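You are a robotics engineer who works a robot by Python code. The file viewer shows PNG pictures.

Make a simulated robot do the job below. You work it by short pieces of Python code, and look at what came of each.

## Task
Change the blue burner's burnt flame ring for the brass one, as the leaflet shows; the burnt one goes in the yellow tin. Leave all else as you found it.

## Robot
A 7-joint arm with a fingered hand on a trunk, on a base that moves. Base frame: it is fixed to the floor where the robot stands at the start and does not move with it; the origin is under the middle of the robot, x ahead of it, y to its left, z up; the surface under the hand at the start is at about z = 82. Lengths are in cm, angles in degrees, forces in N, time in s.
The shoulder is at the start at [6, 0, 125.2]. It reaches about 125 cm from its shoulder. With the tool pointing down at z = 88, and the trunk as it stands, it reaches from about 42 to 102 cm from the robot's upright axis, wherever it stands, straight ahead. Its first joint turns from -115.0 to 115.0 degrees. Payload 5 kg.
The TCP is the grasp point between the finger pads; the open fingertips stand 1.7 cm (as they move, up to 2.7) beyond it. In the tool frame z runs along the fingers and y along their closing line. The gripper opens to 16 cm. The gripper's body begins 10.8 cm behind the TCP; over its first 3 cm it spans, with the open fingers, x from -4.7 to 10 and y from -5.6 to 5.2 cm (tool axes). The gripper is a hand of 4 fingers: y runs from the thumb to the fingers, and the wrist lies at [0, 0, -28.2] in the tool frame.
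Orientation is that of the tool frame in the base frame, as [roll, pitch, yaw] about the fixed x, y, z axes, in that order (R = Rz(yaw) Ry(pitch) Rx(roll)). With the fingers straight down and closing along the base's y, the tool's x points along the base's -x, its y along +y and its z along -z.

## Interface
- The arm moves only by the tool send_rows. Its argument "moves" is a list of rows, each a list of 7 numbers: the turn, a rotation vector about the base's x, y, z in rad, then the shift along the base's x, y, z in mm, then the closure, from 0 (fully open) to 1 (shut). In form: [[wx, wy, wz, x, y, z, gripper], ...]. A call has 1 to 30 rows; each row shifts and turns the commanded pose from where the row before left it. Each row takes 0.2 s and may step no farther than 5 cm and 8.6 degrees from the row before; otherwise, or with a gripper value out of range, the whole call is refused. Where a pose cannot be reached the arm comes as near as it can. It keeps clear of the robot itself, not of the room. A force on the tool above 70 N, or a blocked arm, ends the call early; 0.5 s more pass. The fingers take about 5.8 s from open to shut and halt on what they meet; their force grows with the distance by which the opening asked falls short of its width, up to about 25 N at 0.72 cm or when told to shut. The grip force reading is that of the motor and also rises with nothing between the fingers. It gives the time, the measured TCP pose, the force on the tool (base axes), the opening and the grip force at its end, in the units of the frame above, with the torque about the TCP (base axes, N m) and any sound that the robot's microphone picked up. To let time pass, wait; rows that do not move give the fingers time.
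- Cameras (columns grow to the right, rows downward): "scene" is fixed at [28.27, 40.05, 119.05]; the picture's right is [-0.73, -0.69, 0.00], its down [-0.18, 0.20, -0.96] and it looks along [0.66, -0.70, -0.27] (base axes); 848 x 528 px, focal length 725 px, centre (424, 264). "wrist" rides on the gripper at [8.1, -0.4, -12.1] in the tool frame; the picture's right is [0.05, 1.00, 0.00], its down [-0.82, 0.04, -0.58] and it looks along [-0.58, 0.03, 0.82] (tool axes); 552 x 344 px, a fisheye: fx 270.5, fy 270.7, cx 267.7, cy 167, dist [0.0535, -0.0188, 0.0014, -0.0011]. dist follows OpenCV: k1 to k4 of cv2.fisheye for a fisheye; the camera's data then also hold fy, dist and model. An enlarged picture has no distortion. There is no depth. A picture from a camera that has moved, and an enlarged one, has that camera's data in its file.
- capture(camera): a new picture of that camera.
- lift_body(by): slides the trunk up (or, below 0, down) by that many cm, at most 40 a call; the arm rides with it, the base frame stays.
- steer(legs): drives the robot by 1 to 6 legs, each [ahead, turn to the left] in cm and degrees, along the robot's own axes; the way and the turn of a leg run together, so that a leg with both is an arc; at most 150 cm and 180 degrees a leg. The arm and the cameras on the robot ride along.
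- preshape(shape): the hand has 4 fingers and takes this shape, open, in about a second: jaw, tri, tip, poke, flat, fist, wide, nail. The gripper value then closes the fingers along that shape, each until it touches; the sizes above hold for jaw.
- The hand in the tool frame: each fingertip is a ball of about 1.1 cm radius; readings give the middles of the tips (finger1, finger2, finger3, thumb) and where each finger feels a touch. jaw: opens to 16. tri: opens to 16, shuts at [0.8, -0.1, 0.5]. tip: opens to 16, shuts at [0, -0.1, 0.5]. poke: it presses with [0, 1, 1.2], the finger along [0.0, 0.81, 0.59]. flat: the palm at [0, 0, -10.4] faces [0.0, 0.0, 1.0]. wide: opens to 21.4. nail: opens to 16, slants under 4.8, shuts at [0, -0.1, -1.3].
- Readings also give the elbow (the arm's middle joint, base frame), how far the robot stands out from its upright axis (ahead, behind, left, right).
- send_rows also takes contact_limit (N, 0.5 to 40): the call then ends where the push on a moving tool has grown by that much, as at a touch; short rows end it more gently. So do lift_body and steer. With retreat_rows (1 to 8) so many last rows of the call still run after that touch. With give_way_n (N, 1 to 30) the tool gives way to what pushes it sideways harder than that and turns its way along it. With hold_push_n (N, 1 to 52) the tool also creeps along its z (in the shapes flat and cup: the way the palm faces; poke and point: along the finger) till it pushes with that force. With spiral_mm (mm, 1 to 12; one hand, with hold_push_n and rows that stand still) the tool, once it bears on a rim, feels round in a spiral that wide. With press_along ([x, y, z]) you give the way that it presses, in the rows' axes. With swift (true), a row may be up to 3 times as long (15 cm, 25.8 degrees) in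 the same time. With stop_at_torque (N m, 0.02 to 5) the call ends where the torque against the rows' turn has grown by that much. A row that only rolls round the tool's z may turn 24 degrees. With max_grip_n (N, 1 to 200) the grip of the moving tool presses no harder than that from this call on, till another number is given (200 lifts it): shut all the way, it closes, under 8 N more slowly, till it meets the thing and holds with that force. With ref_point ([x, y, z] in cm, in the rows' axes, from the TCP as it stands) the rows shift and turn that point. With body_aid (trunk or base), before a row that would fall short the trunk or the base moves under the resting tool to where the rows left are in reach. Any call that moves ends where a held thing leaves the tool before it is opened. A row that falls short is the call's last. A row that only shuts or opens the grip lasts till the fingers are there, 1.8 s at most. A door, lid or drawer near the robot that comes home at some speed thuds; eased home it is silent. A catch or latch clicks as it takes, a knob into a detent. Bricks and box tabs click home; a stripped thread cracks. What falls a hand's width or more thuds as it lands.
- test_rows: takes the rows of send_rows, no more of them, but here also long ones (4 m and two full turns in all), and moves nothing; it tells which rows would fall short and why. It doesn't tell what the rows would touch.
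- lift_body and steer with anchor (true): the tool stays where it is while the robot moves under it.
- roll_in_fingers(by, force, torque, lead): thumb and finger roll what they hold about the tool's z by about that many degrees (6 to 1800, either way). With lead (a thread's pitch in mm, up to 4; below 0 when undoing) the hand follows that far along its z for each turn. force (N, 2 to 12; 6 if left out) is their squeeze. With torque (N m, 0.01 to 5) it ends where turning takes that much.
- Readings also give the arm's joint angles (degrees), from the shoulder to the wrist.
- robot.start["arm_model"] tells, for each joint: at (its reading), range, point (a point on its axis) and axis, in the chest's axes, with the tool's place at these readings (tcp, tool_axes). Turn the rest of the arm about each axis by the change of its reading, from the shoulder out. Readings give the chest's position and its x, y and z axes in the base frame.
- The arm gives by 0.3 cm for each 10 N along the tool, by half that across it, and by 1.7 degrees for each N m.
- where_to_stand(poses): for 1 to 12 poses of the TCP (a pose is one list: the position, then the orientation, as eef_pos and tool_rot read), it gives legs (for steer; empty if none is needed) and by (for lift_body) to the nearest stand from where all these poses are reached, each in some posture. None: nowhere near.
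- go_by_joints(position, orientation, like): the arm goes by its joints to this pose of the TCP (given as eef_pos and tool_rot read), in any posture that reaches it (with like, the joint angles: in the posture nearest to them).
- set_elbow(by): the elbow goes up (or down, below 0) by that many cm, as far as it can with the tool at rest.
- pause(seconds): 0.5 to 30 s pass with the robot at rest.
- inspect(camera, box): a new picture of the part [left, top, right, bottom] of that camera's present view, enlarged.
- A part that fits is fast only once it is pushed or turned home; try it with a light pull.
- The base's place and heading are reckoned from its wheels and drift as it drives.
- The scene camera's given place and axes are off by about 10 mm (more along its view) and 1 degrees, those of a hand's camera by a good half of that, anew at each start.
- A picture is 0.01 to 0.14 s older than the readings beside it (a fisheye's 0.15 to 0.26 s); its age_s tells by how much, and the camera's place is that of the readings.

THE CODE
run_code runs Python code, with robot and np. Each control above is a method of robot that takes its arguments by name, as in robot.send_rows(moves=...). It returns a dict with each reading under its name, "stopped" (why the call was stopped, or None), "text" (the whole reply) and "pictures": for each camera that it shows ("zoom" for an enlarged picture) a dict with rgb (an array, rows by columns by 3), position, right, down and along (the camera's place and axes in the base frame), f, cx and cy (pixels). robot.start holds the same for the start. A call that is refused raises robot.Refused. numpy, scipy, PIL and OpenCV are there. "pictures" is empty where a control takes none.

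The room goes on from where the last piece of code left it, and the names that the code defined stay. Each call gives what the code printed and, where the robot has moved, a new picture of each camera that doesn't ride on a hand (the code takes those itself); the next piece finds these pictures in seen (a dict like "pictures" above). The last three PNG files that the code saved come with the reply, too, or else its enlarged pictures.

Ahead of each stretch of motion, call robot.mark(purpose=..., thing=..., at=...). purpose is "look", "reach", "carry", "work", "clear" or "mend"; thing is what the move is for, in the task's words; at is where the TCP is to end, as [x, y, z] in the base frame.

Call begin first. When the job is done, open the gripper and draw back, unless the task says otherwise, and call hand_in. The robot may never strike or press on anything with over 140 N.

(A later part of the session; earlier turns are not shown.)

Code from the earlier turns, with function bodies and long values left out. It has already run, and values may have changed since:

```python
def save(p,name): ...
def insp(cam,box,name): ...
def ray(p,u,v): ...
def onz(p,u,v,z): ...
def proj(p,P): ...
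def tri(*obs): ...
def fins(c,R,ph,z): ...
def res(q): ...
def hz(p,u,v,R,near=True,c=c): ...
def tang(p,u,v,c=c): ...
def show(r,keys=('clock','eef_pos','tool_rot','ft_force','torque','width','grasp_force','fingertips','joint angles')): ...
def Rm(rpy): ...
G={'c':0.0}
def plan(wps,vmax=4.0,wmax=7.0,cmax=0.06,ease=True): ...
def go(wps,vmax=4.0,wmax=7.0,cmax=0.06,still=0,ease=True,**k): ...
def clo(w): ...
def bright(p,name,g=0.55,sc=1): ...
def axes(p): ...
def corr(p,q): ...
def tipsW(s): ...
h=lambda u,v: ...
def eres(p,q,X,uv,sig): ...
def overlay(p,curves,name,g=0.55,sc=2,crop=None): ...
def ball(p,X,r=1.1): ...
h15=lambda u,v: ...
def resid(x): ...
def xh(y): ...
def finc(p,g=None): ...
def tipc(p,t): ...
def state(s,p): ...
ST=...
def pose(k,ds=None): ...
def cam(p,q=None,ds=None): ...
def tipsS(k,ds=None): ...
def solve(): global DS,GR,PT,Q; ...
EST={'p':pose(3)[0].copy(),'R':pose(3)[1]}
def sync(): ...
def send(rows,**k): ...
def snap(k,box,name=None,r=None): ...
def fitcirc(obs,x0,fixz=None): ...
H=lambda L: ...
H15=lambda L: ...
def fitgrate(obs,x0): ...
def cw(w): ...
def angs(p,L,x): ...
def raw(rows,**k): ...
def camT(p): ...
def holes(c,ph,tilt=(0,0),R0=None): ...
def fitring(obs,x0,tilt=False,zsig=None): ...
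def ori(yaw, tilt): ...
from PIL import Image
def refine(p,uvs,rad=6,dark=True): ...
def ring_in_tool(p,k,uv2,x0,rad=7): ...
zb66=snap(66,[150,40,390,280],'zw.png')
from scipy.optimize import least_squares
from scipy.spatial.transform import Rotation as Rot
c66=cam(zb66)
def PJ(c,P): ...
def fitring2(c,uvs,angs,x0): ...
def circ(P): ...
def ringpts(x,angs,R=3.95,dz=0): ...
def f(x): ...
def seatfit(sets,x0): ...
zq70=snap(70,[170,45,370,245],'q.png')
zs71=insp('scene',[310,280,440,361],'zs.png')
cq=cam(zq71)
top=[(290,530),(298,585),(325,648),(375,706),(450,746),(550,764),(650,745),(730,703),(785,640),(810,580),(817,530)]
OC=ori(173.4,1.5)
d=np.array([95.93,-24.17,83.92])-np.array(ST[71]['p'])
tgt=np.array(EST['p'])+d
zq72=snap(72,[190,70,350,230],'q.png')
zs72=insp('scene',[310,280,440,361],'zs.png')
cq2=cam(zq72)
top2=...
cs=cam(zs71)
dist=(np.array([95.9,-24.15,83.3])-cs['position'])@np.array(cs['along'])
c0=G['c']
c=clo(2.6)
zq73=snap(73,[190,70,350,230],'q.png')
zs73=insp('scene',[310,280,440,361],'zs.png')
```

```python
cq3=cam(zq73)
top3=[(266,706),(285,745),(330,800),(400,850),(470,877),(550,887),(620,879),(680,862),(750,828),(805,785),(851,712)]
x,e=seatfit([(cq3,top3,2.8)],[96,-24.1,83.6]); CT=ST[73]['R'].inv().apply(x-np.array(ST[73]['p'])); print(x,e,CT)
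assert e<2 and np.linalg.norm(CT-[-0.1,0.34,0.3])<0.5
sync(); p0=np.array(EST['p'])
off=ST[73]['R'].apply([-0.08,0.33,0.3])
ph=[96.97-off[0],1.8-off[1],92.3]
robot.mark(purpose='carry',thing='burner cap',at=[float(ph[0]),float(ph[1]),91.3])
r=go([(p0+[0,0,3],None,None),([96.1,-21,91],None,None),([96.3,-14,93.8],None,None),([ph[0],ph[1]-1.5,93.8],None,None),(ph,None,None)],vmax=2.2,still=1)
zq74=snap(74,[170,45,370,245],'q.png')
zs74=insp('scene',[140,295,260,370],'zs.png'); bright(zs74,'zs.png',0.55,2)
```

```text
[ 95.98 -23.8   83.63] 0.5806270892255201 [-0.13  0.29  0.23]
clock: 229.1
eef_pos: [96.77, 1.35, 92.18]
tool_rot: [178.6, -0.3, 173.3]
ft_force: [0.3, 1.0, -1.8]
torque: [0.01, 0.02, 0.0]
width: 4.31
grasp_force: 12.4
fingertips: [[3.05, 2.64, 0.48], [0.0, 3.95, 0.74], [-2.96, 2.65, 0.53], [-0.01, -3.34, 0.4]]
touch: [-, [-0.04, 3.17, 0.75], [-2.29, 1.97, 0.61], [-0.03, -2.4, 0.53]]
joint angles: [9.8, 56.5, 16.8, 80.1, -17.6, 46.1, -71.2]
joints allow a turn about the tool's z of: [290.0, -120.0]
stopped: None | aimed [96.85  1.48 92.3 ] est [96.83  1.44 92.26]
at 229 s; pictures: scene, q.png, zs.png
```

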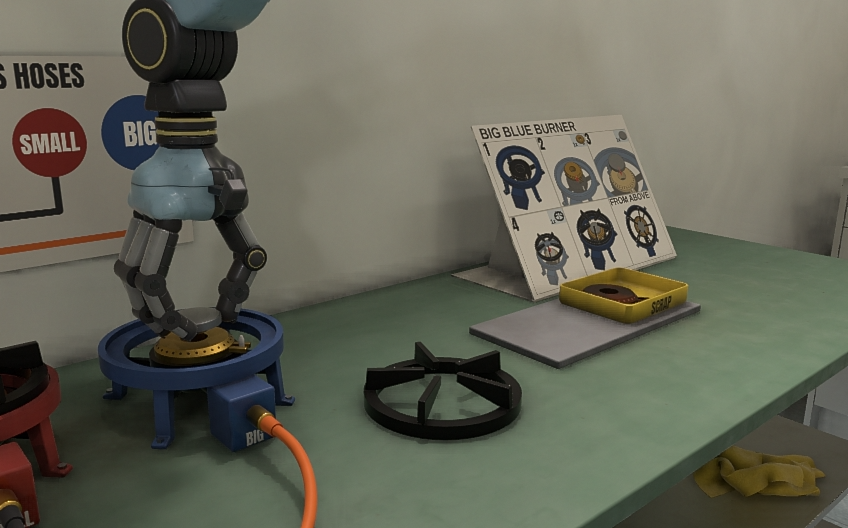

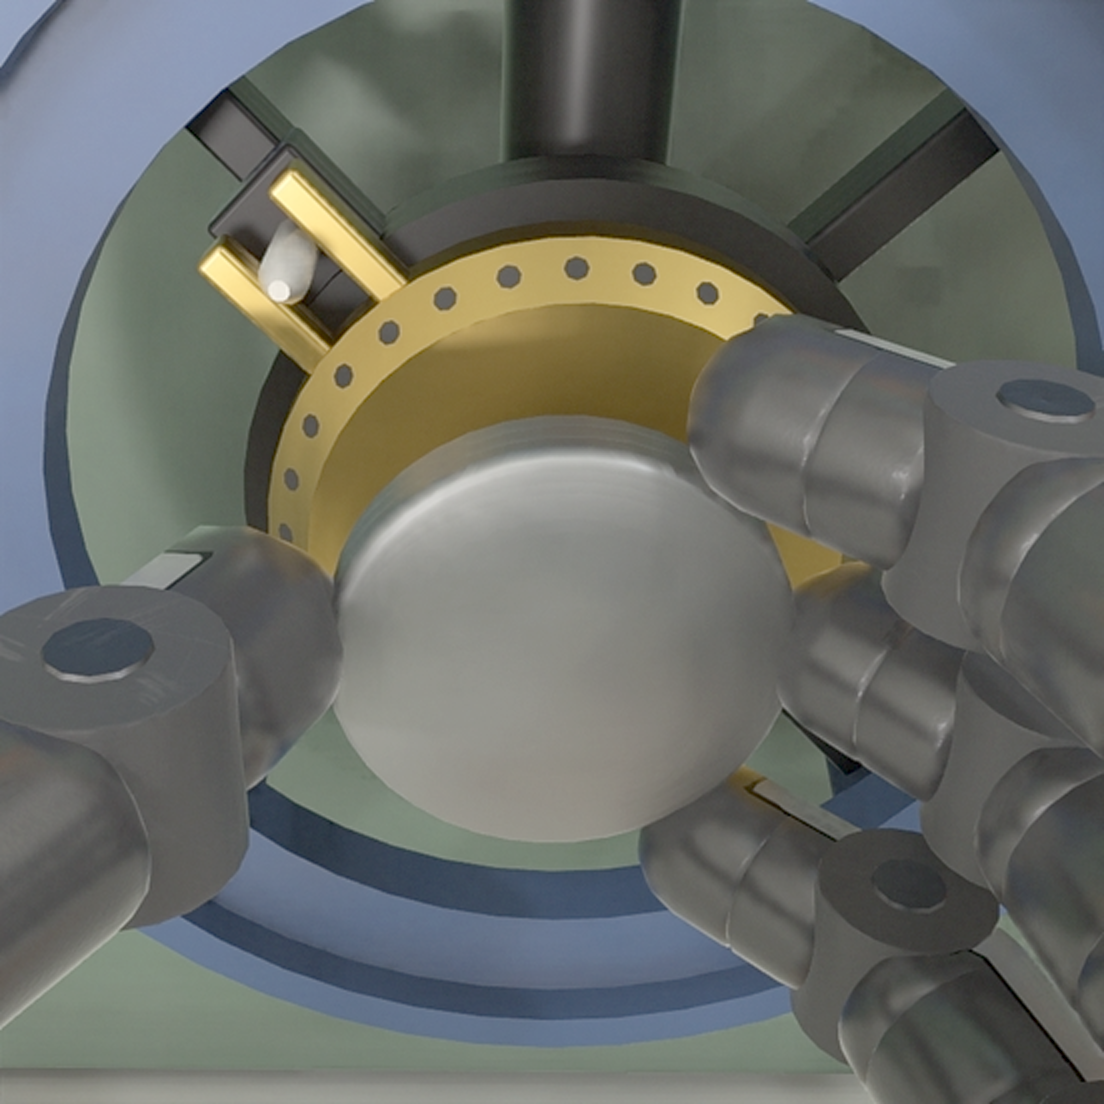

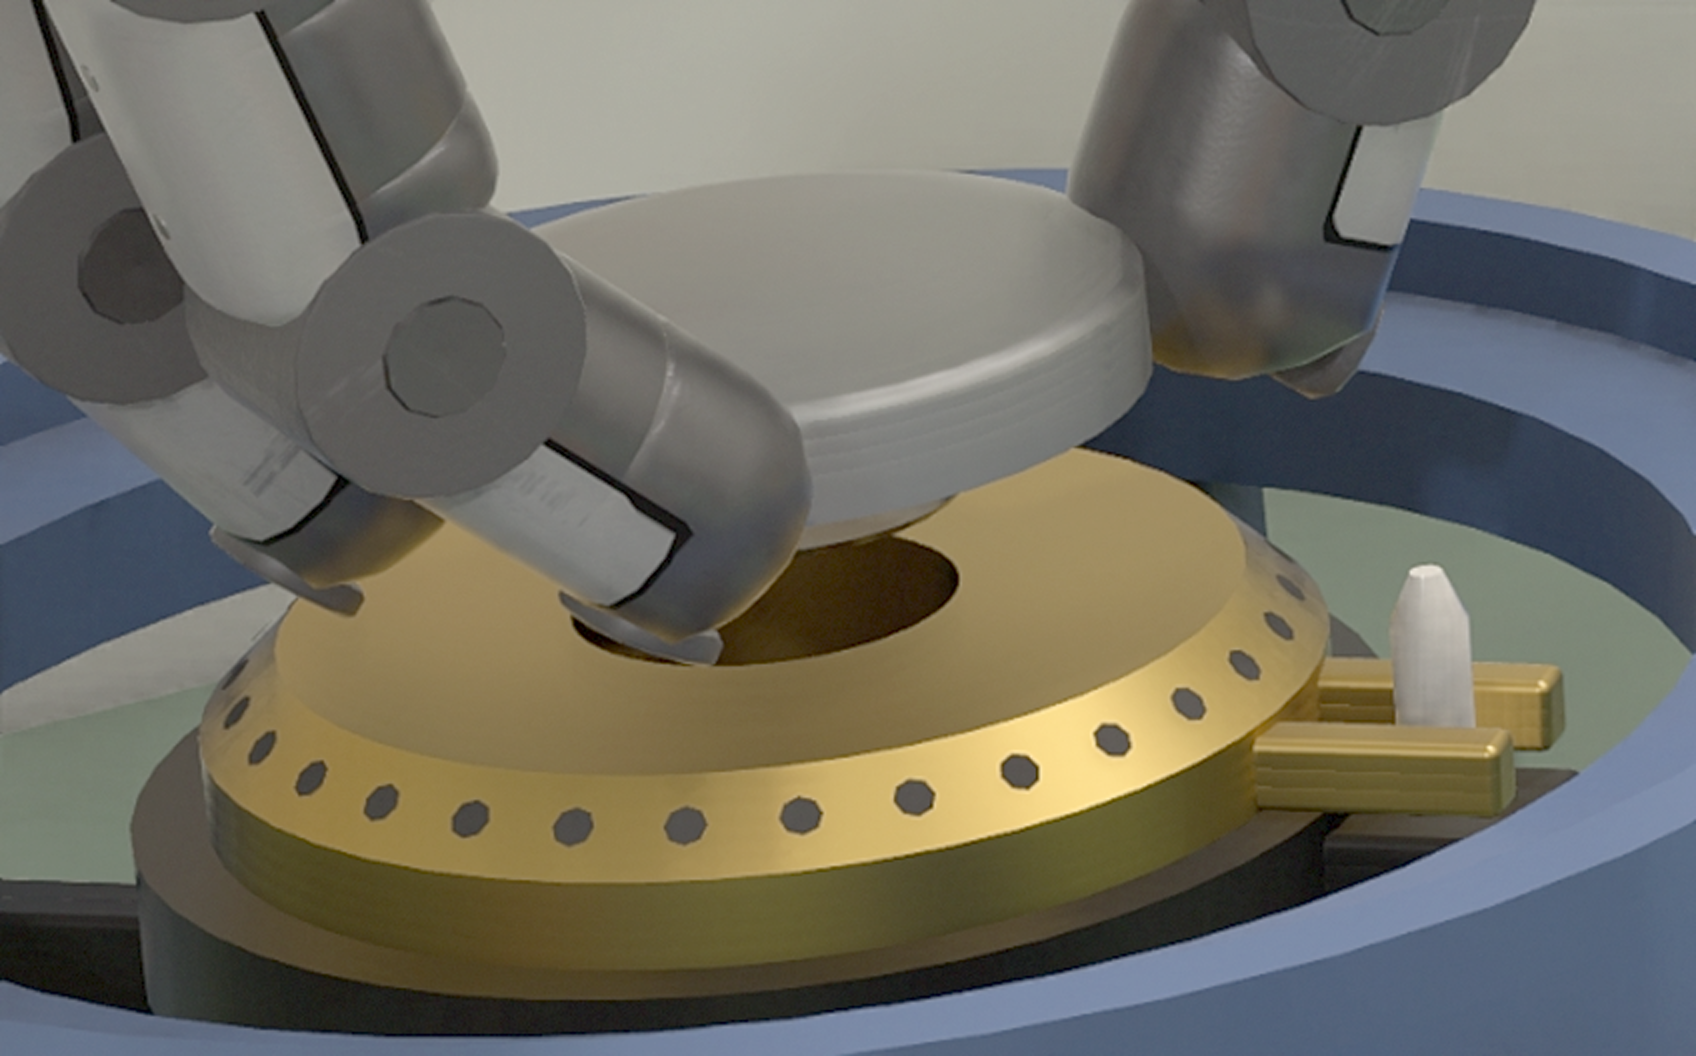

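```python
from scipy.spatial import ConvexHull
def cappts(x,R,Hh,er=0.12):
    a=np.radians(np.arange(0,360,2)); P=[]
    for t in np.radians([0,22,45,67,90]):
        for zz in (-er+er*np.sin(t), -Hh+er-er*np.sin(t)):
            rr=R-er+er*np.cos(t); P.append(np.c_[rr*np.cos(a),rr*np.sin(a),zz+0*a])
    return Rot.from_euler('xy',x[3:5],degrees=True).apply(np.vstack(P))+x[:3]
def hulld(U,Q):
    E=ConvexHull(U).equations; return (np.array(Q)@E[:,:2].T+E[:,2]).max(1)
def capfit(sets,x0,R=None,Hh=None):
    def f(x):
        P=cappts(x,R or x[5],Hh or x[6])
        return np.r_[np.concatenate([hulld(PJ(c,P),H(q)) for c,q in sets]),(x[5]-2.8)*2,(x[6]-0.9)*2,x[3:5]*0.05]
    s=least_squares(f,list(x0)+[0.01,0.01,2.8,0.9],diff_step=None,x_scale=[1,1,1,10,10,1,1]); return np.round(s.x,3),round(float(np.std(s.fun)),2)
cq=cam(zq74)
UR=[(291,478),(311,425),(344,375),(389,331),(445,298),(509,276),(576,268),(644,273),(707,292)]
x74,e=fitring2(cq,refine(zq74,H(UR),7),[30-12*i for i in range(9)],[97,1.8,89.3,219]); print(x74,e)
def fitring3(c,uvs,angs,x0,tilt=(-0.2,0)):
    def f(x): return (PJ(c,ringpts(np.r_[x,tilt],angs))-np.array(uvs)).ravel()
    s=least_squares(f,x0); return np.r_[np.round(s.x,3),tilt],round(float(np.std(s.fun)),2)
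x74,e=fitring3(cq,refine(zq74,H(UR),7),[30-12*i for i in range(9)],[97,1.8,89.3,219]); print(x74,e)
cs=dict(cam(zs74))
USR=[(1279,625),(1244,664),(1189,703),(1112,739),(1020,771),(914,796),(801,815),(685,825),(573,826),(470,818),(381,802),(311,777),(262,747)]
d=PJ(cs,ringpts(x74,[6-12*i for i in range(13)]))-np.array(H(USR)); print(d.mean(0),d.std(0))
cs['cx']-=d.mean(0)[0]; cs['cy']-=d.mean(0)[1]
cw_=[(334,572),(352,527),(390,478),(445,443),(505,421),(570,414),(635,423),(686,443),(770,530),(791,585),(781,708),(745,764),(700,800),(640,828),(555,842),(480,832),(420,805),(370,764),(335,706)]
cs_=[(560,222),(650,198),(760,180),(870,172),(970,175),(1060,191),(1120,225),(1143,262),(1151,350),(1140,392),(1090,437),(1020,470),(950,494),(880,513),(812,525)]
xc,e=capfit([(cq,cw_),(cs,cs_)],[96.9,1.7,92]); print(xc,e)
sp=Rot.from_euler('xy',xc[3:5],degrees=True).apply([0,0,-1.6])+xc[:3]; print('spigot',sp,'ring top',x74[2]+0.32,'off',x74[:2]-sp[:2])
# spigot lower edge seen in scene
for L in (1.4,1.5,1.6,1.7):
    s0_=Rot.from_euler('xy',xc[3:5],degrees=True).apply([0,0,-L])+xc[:3]
    print(L,[round(float(np.hypot(*(onz(cs,*q,s0_[2])[:2]-s0_[:2]))),2) for q in H([(802,550),(850,543),(900,530),(940,510),(955,496)])])
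```

```text
[101.23   1.98  82.78 218.64  -0.72   0.39] 0.04
[101.22   1.99  82.83 218.76  -0.2    0.  ] 0.08
[-118.48  312.12] [6.93 3.31]
[100.38   2.46  85.88  55.65 -23.15   2.35  -2.13] 17.58
spigot [100.73   3.78  85.04] ring top 83.14699999999999 off [ 0.49 -1.79]
1.4 [3.22, 3.38, 3.49, 3.49, 3.42]
1.5 [3.13, 3.31, 3.44, 3.45, 3.4]
1.6 [3.06, 3.25, 3.39, 3.43, 3.38]
1.7 [2.98, 3.19, 3.36, 3.41, 3.37]
at 229 s; pictures: none, as the robot has not moved
```

```python
for p in (zq70,zq73,zq74):
    c=cam(p); print(p['st'],p['f'],p['position'],p['along'],'|',c['f'],c['position'],c['along'])
print(ST[74]['p'],ST[74]['R'].as_euler('xyz',degrees=True)); print(np.round(np.array(refine(zq74,H(UR),7))*2,1))
```

```text
70 672.8 [ 88.68   2.14 102.06] [ 0.58 -0.04 -0.82] | 672.8 [96.02  2.06 90.48] [ 0.57 -0.04 -0.82]
73 875.1 [ 87.71 -23.8   95.99] [ 0.58 -0.02 -0.82] | 875.1 [ 95.11 -23.67  84.47] [ 0.58 -0.03 -0.82]
74 672.8 [ 88.8    1.71 104.33] [ 0.57 -0.02 -0.82] | 672.8 [92.    1.79 98.98] [ 0.57 -0.02 -0.82]
[92.71  1.39 98.37] [178.67  -0.27 173.31]
[[290.2 478.6]
 [309.7 425.3]
 [342.5 375.2]
 [388.2 331.7]
 [444.1 298. ]
 [508.1 275.8]
 [575.8 267.4]
 [643.3 273.2]
 [706.7 292.2]]
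at 229 s; pictures: none, as the robot has not moved
```

```python
CAPT=CT.copy()
CT=np.array([8.1,-0.4,-12.1])
for it in range(2):
    dlt=ST[72]['R'].inv().apply(np.array(cq2['position'])-np.array(cam(zq72)['position'])); CT=CT+dlt
print(np.round(CT,4), np.array(cam(zb66)['position'])-c66['position'], np.array(cam(zb66)['along'])-c66['along'])
import types
used=set()
for k,v in list(globals().items()):
    if isinstance(v,types.FunctionType) and v.__globals__ is globals():
        def names(co):
            s=set(co.co_names)
            for c_ in co.co_consts:
                if isinstance(c_,types.CodeType): s|=names(c_)
            return s
        g_=[n for n in names(v.__code__) if n in globals() and not callable(globals()[n]) and not isinstance(globals()[n],types.ModuleType) and n!='robot']
        if g_: print(k,g_)
zq75=snap(75,[170,45,370,245],'q.png'); print(ST[75]['p'])
cq=cam(zq75)
x74,e=fitring3(cq,refine(zq75,H(UR),7),[30-12*i for i in range(9)],[97,1.8,89.3,219]); print(x74,e)
cs=dict(cam(zs74))
d=PJ(cs,ringpts(x74,[6-12*i for i in range(13)]))-np.array(H(USR)); print(d.mean(0),d.std(0))
cs['cx']-=d.mean(0)[0]; cs['cy']-=d.mean(0)[1]
xc,e=capfit([(cq,cw_),(cs,cs_)],[96.9,1.7,92]); print(xc,e)
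sp=Rot.from_euler('xy',xc[3:5],degrees=True).apply([0,0,-1.6])+xc[:3]; print('spigot',sp,'ring top',x74[2]+0.32,'off',x74[:2]-sp[:2])
for L_ in (1.4,1.5,1.6,1.7):
    s0_=Rot.from_euler('xy',xc[3:5],degrees=True).apply([0,0,-L_])+xc[:3]
    print(L_,[round(float(np.hypot(*(onz(cs,*q,s0_[2])[:2]-s0_[:2]))),2) for q in H([(802,550),(850,543),(900,530),(940,510),(955,496)])])
```

```text
[  8.1   -0.4  -12.12] [ 0.  0. -0.] [0. 0. 0.]
tri ['outer']
res ['outer', 'inner', 'zb2']
show ['S']
plan ['G', 'S']
send ['EST', 'G', 'S']
resid ['PO', 'EO', 'zr_w', 'FO', 'RAD']
solve ['EO', 'ST', 'DS', 'Q', 'x', 'PT', 'RAD', 'PO', 'GR', 'FO']
finc ['GR']
tipc ['RAD']
state ['CT', 'CA']
pose ['ST', 'DS']
cam ['Q', 'CT', 'CA']
tipsS ['ST']
sync ['S', 'EST']
snap ['ST', 'G']
fitcirc ['x']
fitgrate ['GR', 'x']
raw ['EST', 'G', 'S']
camT ['Q', 'CT', 'CA']
holes ['RH']
fitring ['x']
f ['body', 'hole', 'sb', 'cs', 'cq', 'sh']
ring_in_tool ['ST']
fitring2 ['x']
seatfit ['x']
capfit ['x']
fitring3 ['x']
[96.82  1.4  92.18]
[ 97.11   1.98  89.01 218.76  -0.2    0.  ] 0.08
[-11.35  17.45] [1.55 0.67]
[97.12  1.76 91.53 -2.8  -2.67  2.92  0.56] 1.85
spigot [97.19  1.68 89.93] ring top 89.332 off [-0.08  0.3 ]
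1.4 [1.59, 1.6, 1.59, 1.51, 1.44]
1.5 [1.32, 1.35, 1.37, 1.34, 1.32]
1.6 [1.06, 1.1, 1.16, 1.21, 1.25]
1.7 [0.8, 0.86, 0.99, 1.13, 1.23]
at 229 s; pictures: q.png
```

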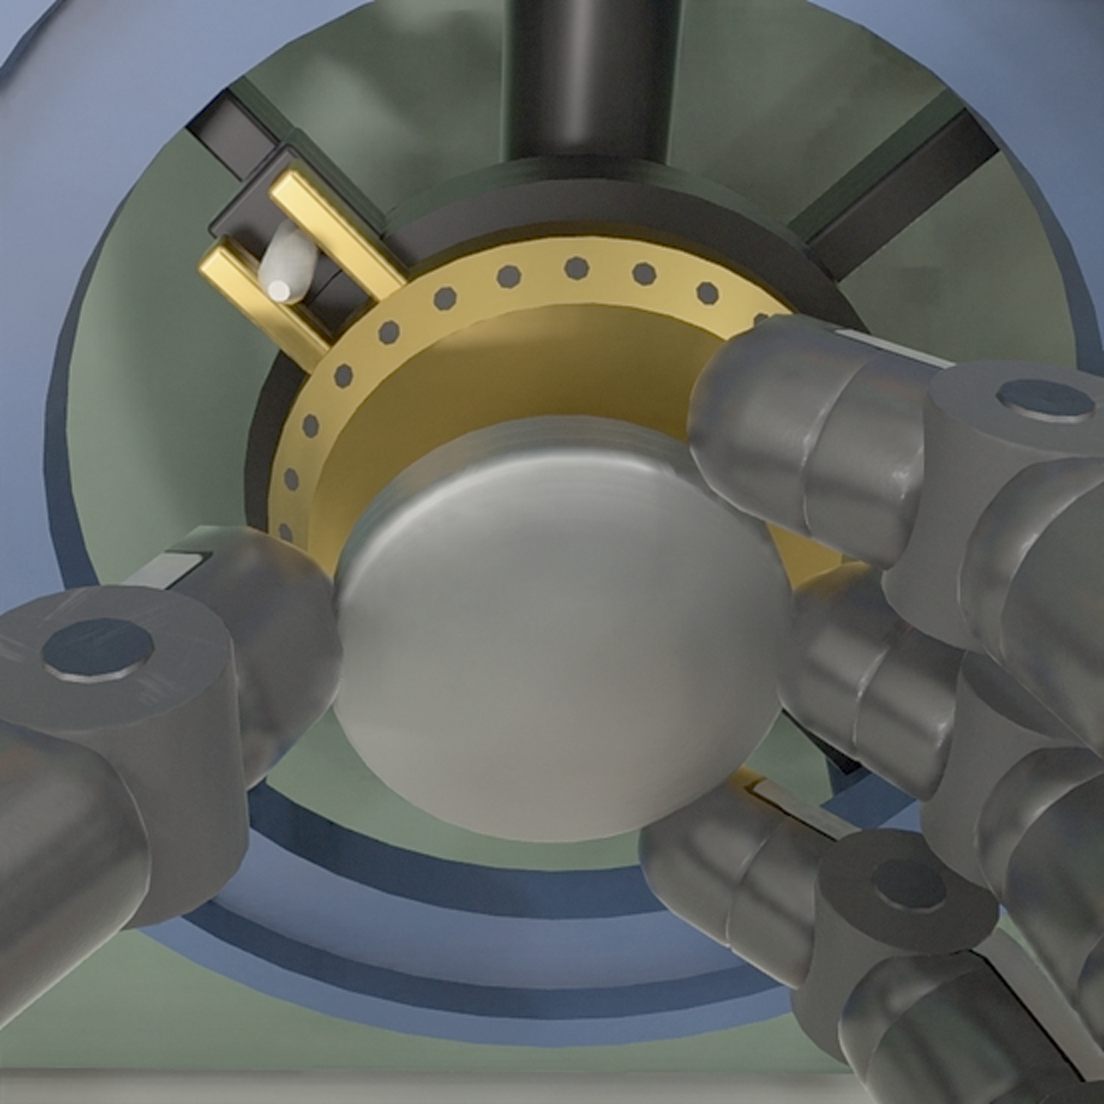

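```python
w72=top2+[(255,510),(283,450),(335,390),(400,348),(470,324),(545,316),(620,325),(690,353),(755,400),(805,462),(832,520)]
s71=[(2*u,2*v) for u,v in [(400,273),(450,274),(500,283),(535,298),(551,320),(552,350),(548,372),(520,392),(475,404),(430,408),(390,408),(350,403),(310,391),(286,373),(282,350)]]
def fcal(y):
    r=[]
    P=cappts(np.r_[y[:3],0,0],y[3],y[4],y[5]); r.append(hulld(PJ(cq2,P),H(w72)))
    r.append(hulld(PJ(cam(zs71),P)+y[6:8],H(s71)))
    return np.r_[np.concatenate(r),(y[5]-0.12)*10]
s_=least_squares(fcal,[95.96,-24.05,83.7,2.8,0.9,0.12,0,0]); print(np.round(s_.x,3),np.std(s_.fun))
Rc,Hc=s_.x[3:5]
cw_=[(334,572),(352,527),(390,478),(445,443),(505,421),(570,414),(635,423),(686,443),(791,585),(781,708),(745,764),(700,800),(640,828),(555,842),(480,832),(420,805),(370,764),(335,706)]
xc,e=capfit([(cq,cw_),(cs,cs_)],[96.9,1.7,92],Rc,Hc); print(xc,e)
P=cappts(xc,Rc,Hc); print(np.round(hulld(PJ(cq,P),H(cw_)),1),np.round(hulld(PJ(cs,P),H(cs_)),1))
print('wrist only',capfit([(cq,cw_)],[96.9,1.7,92],Rc,Hc))
import cv2
def drawhull(p,c,P,name,g=0.6):
    im=cv2.resize((255*(p['rgb']/255.)**g).astype('uint8'),None,fx=2,fy=2,interpolation=cv2.INTER_CUBIC)
    U=PJ(c,P); U=U[ConvexHull(U).vertices]*2+0.5
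    cv2.polylines(im,[np.round(U*16).astype(np.int32)],True,(255,0,0),1,cv2.LINE_AA,4); Image.fromarray(im).save(name)
drawhull(zq75,cq,P,'q.png'); drawhull(zs74,cs,P,'zs.png')
```

```text
[ 95.92 -24.07  83.71   2.8    0.9    0.03   0.95  -0.01] 0.8826739369828102
[97.05  1.75 91.74 -0.81 -0.56  2.8   0.9 ] 2.41
[4.4 4.6 4.7 2.9 2.7 2.5 2.4 2.5 1.6 1.7 3.  2.8 3.  3.6 4.  3.7 4.  4.1] [-2.4 -2.3 -1.9 -1.   0.   0.9 -1.6 -3.3 -3.4 -1.9 -1.1 -1.6 -1.   0.3
  0.9]
wrist only (array([96.82,  1.71, 92.11, -0.45, -0.97,  2.8 ,  0.9 ]), 0.35)
at 229 s; pictures: q.png, zs.png
```

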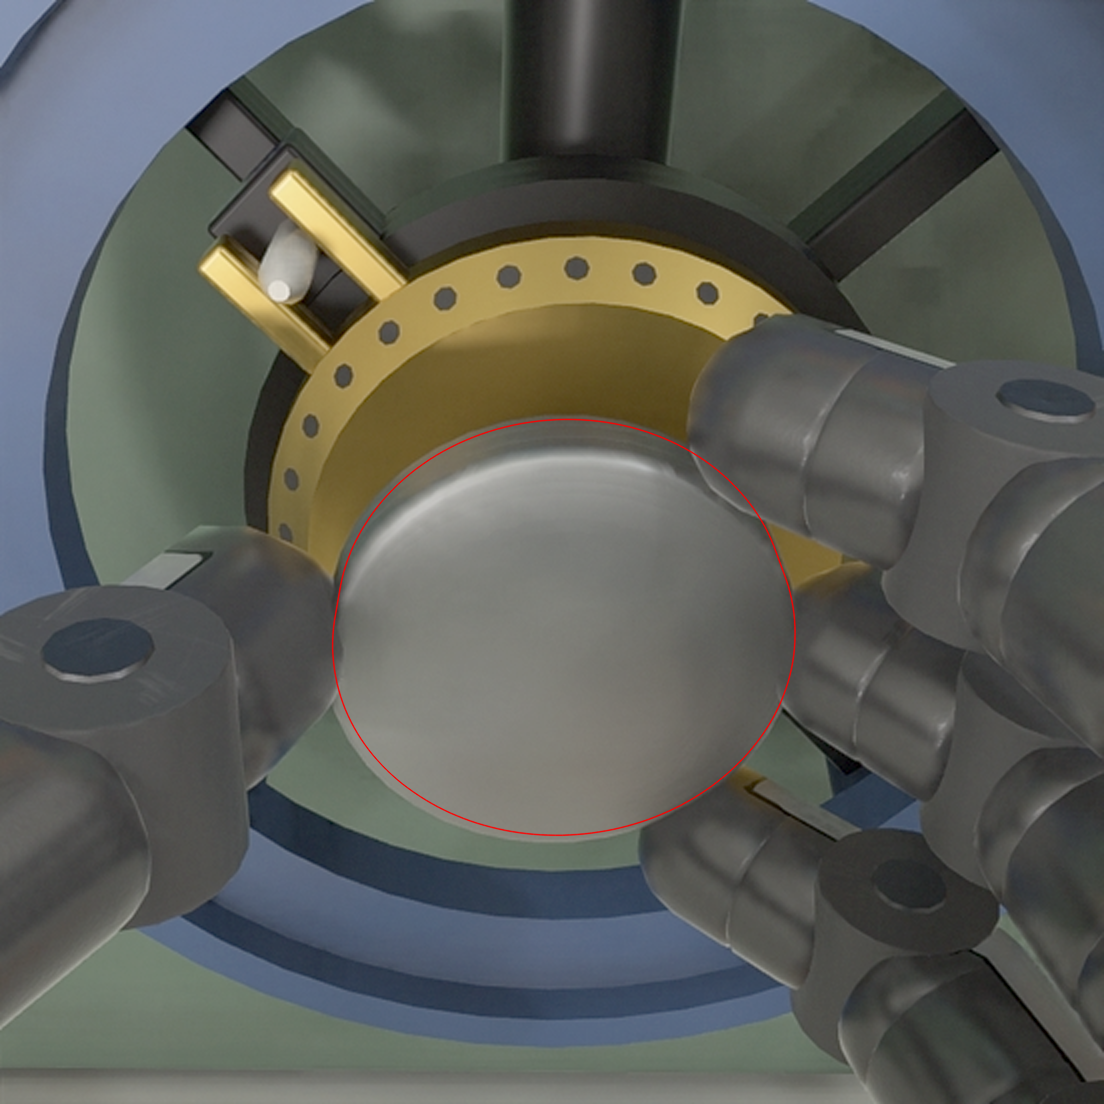

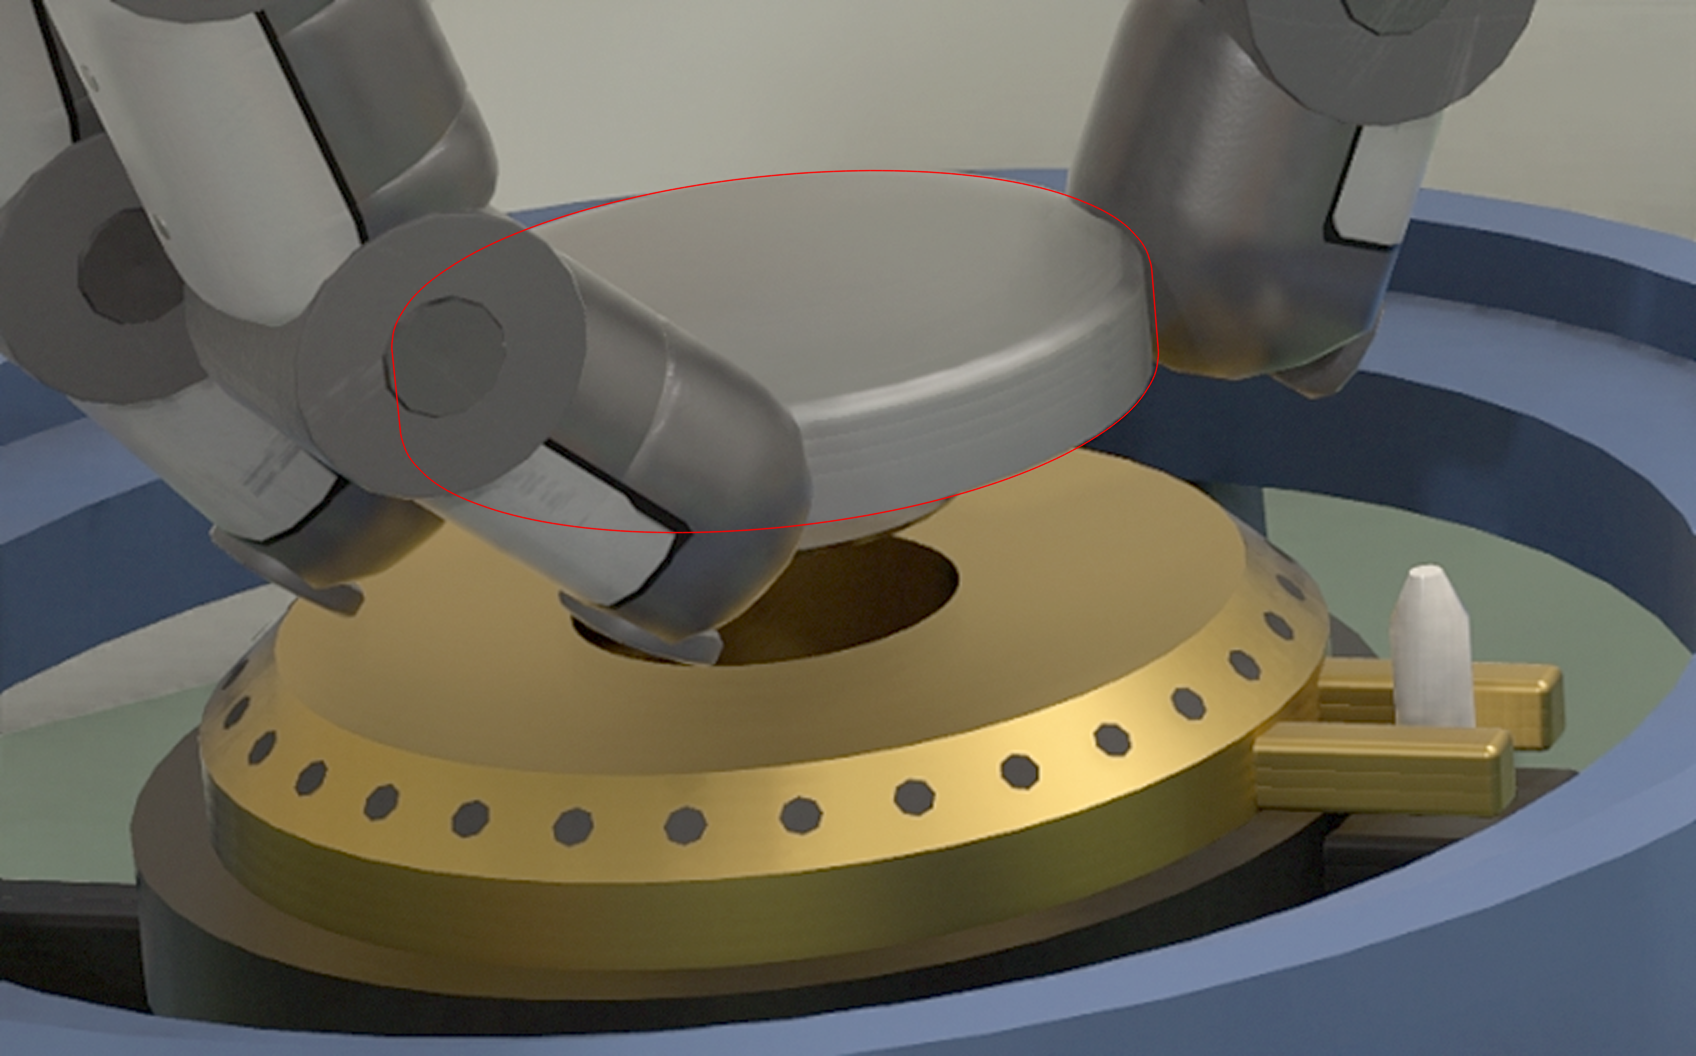

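```python
def joint(pw,uvr,angs,capw,ps,caps):
    cq=cam(pw); cs0=cam(ps)
    def fj(y):
        xr=np.r_[y[0:4],y[14:16]]; Rh=y[4]; xc=y[5:10]; Rc_,Hc_=y[10:12]; o=y[12:14]
        P=cappts(xc,Rc_,Hc_,0.06)
        return np.r_[(PJ(cq,ringpts(xr,angs,Rh))-uvr).ravel()*3,(PJ(cs0,ringpts(xr,[6-12*i for i in range(13)],Rh))+o-np.array(H(USR))).ravel(),
                     hulld(PJ(cq,P),H(capw)),hulld(PJ(cs0,P)+o,H(caps)),(Hc_-0.9)*30,y[8:10]*0.1,y[14:16]*0.3]
    s=least_squares(fj,[97,1.9,89.3,218.8,3.92,96.9,1.7,92,0.1,0.1,2.8,0.9,0,0,0.01,0.01]); y=s.x
    sp=Rot.from_euler('xy',y[8:10],degrees=True).apply([0,0,-1.6])+y[5:8]
    print(np.round(y,3).tolist(),round(np.std(s.fun),2)); print('ring - spigot',np.round(y[:2]-sp[:2],3),'cap top over ring top',round(y[7]-y[2]-0.32,2))
    return y
y=joint(zq75,np.array(refine(zq75,H(UR),7)),[30-12*i for i in range(9)],cw_,zs74,cs_)
cs=dict(cam(zs74)); cs['cx']+=y[12]; cs['cy']+=y[13]
for L_ in (1.4,1.5,1.6,1.7):
    s0_=Rot.from_euler('xy',y[8:10],degrees=True).apply([0,0,-L_])+y[5:8]
    print(L_,[round(float(np.hypot(*(onz(cs,*q,s0_[2])[:2]-s0_[:2]))),2) for q in H([(802,550),(850,543),(900,530),(940,510),(955,496)])])
```

```text
[96.974, 1.98, 89.251, 218.81, 3.894, 96.941, 1.76, 91.948, -1.588, 0.254, 2.816, 0.875, 6.865, -4.176, -0.157, -0.109] 0.98
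ring - spigot [0.04 0.27] cap top over ring top 2.38
1.4 [1.92, 1.92, 1.87, 1.74, 1.62]
1.5 [1.65, 1.66, 1.63, 1.53, 1.45]
1.6 [1.38, 1.39, 1.4, 1.35, 1.32]
1.7 [1.11, 1.14, 1.18, 1.21, 1.24]
at 229 s; pictures: none, as the robot has not moved
```

```python
c=G['c']
r=send([[0.004,0,0,0.15,0.9,-1.5,c],[0.004,0,0,0.15,1.0,-2.5,c],[0.002,0,0,0.1,0.5,-1.8,c],[0,0,0,0,0,0,c]],contact_limit=4)
zq76=snap(76,[170,45,370,245],'q.png')
zs76=insp('scene',[140,295,260,370],'zs.png'); bright(zs76,'zs.png',0.55,2)
```

```text
clock: 230.3
eef_pos: [96.99, 1.65, 91.68]
tool_rot: [178.2, 0.0, 173.4]
ft_force: [-0.2, -1.0, -2.2]
torque: [-0.02, -0.03, 0.01]
width: 4.29
grasp_force: 12.0
fingertips: [[2.99, 2.47, 0.54], [0.0, 3.95, 0.74], [-2.96, 2.65, 0.53], [-0.01, -3.34, 0.4]]
touch: [-, [-0.14, 3.11, 0.81], [-2.25, 1.89, 0.52], [-0.02, -2.45, 0.57]]
joint angles: [9.8, 56.9, 16.9, 80.1, -17.5, 45.3, -71.2]
joints allow a turn about the tool's z of: [290.0, -120.0]
stopped: None | aimed [96.87  1.68 91.68] est [96.9   1.67 91.68]
at 230 s; pictures: scene, q.png, zs.png
```

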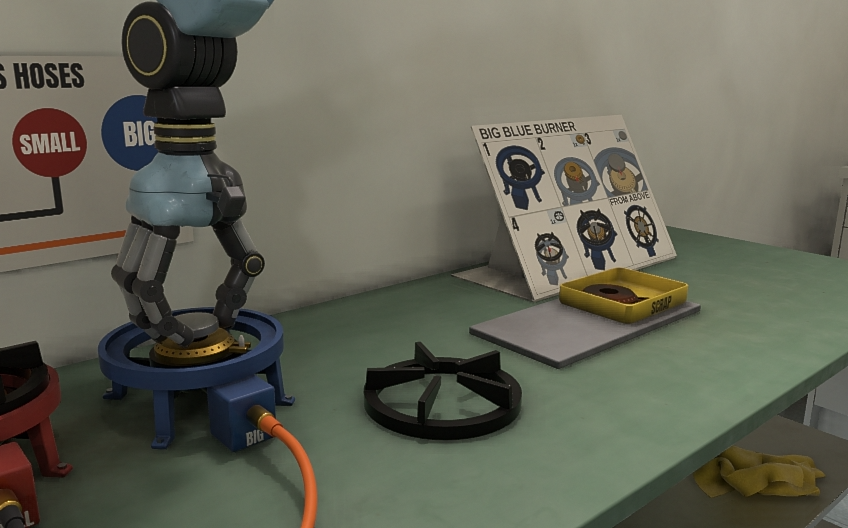

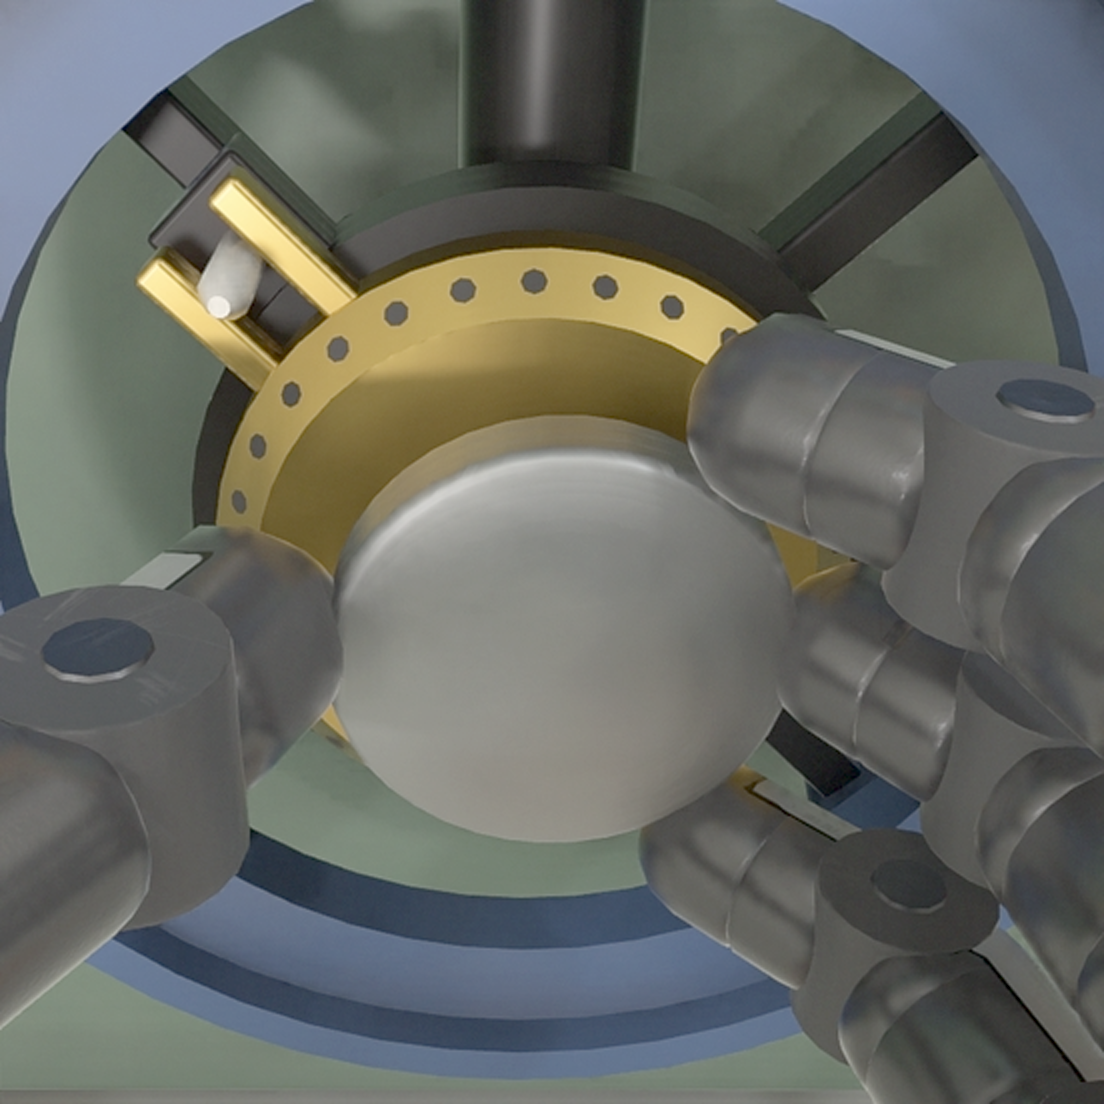

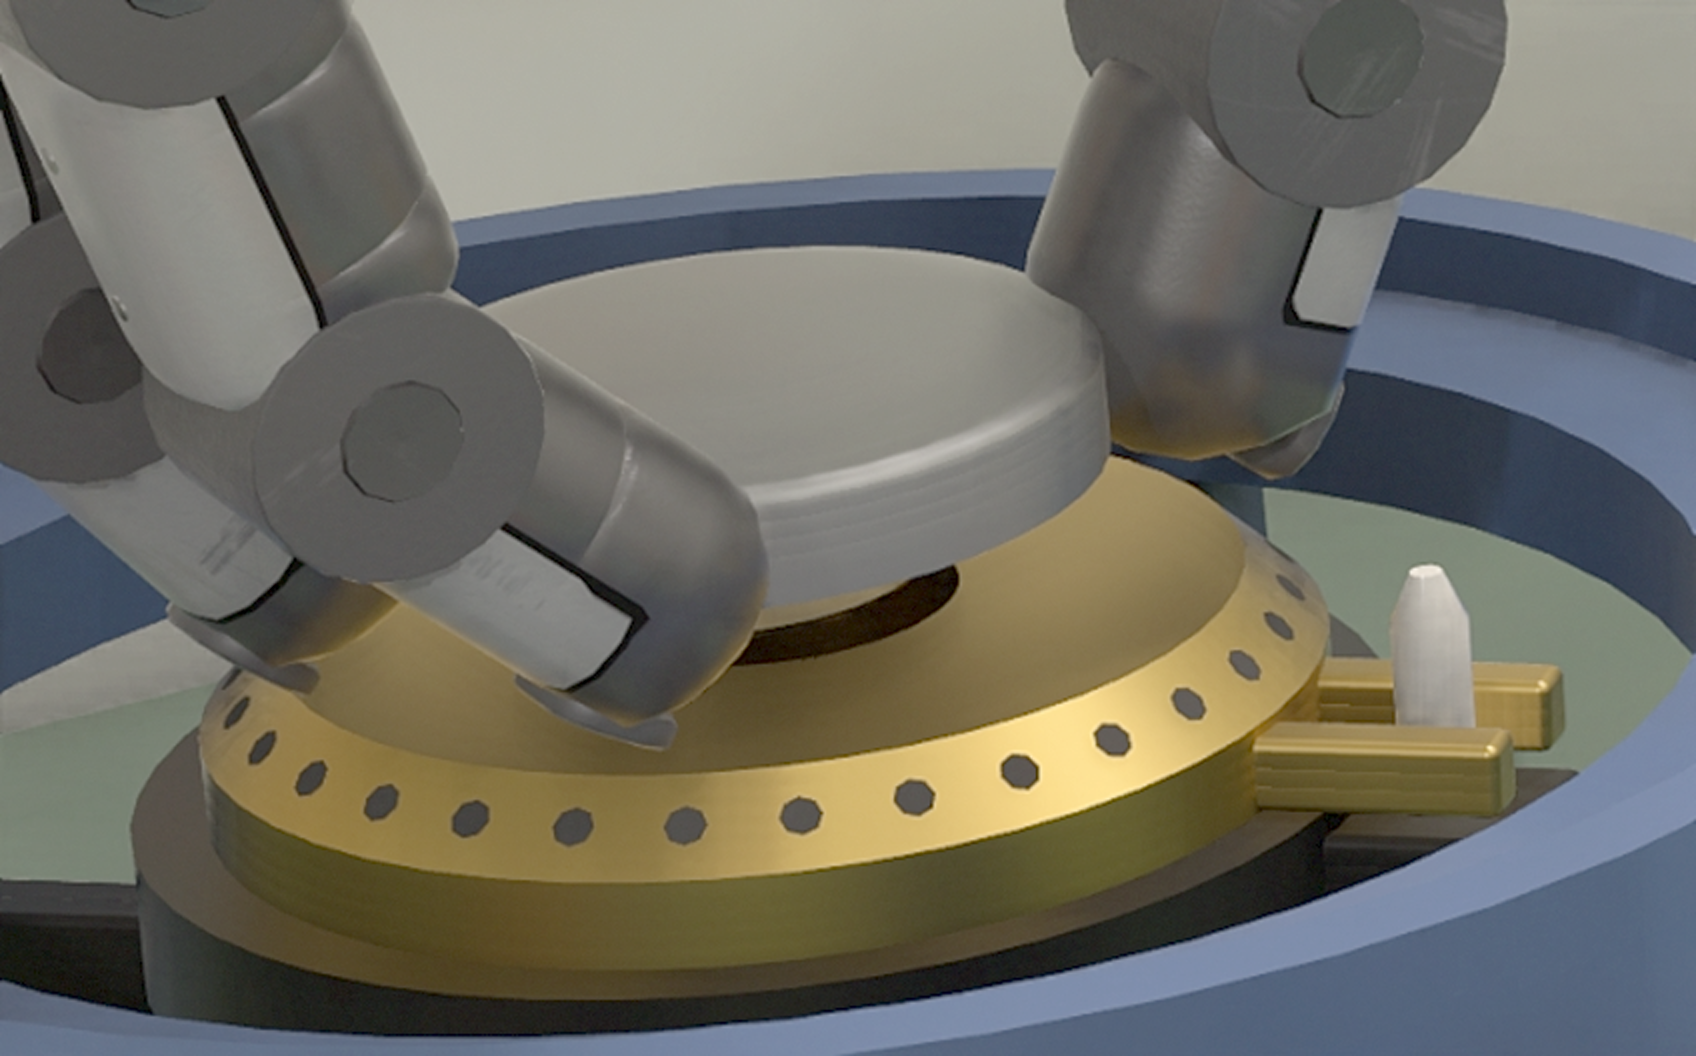

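```python
UR6=[(238,501),(258,446),(291,394),(338,348),(396,313),(462,290),(533,281),(604,286),(672,306)]
cs6=[(520,291),(610,269),(720,251),(830,246),(930,252),(1020,271),(1080,308),(1102,345),(1110,432),(1099,474),(1049,519),(979,552),(909,575),(840,592),(770,603)]
y=joint(zq76,np.array(refine(zq76,H(UR6),7)),[30-12*i for i in range(9)],cw_,zs76,cs6)
```

```text
[96.939, 1.747, 89.45, 218.743, 3.918, 96.791, 1.982, 91.688, -0.579, -0.836, 2.76, 0.89, -6.532, 10.943, -0.279, -0.236] 0.35
ring - spigot [ 0.12 -0.22] cap top over ring top 1.92
at 230 s; pictures: none, as the robot has not moved
```

```python
r=robot.pause(seconds=0.5); print(r['eef_pos'],r['tool_rot'],r['mean force']); G['last']=r
zq77=snap(77,[170,45,370,245],'q.png')
zs77=insp('scene',[140,295,260,370],'zs.png'); bright(zs77,'zs.png',0.55,2)
u7=np.array(refine(zq77,H(UR6),7)); print(np.round((u7-np.array(refine(zq76,H(UR6),7))).mean(0),2))
y=joint(zq77,u7,[30-12*i for i in range(9)],cw_,zs77,cs6)
```

```text
[96.99, 1.65, 91.68] [178.2, 0.0, 173.4] [0.1, 0.34, -2.3]
[0.48 0.16]
[96.95, 1.756, 89.429, 218.773, 3.917, 96.808, 1.985, 91.664, -0.581, -0.828, 2.764, 0.888, -5.817, 9.797, -0.25, -0.209] 0.35
ring - spigot [ 0.12 -0.21] cap top over ring top 1.92
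at 231 s; pictures: scene, q.png, zs.png
```

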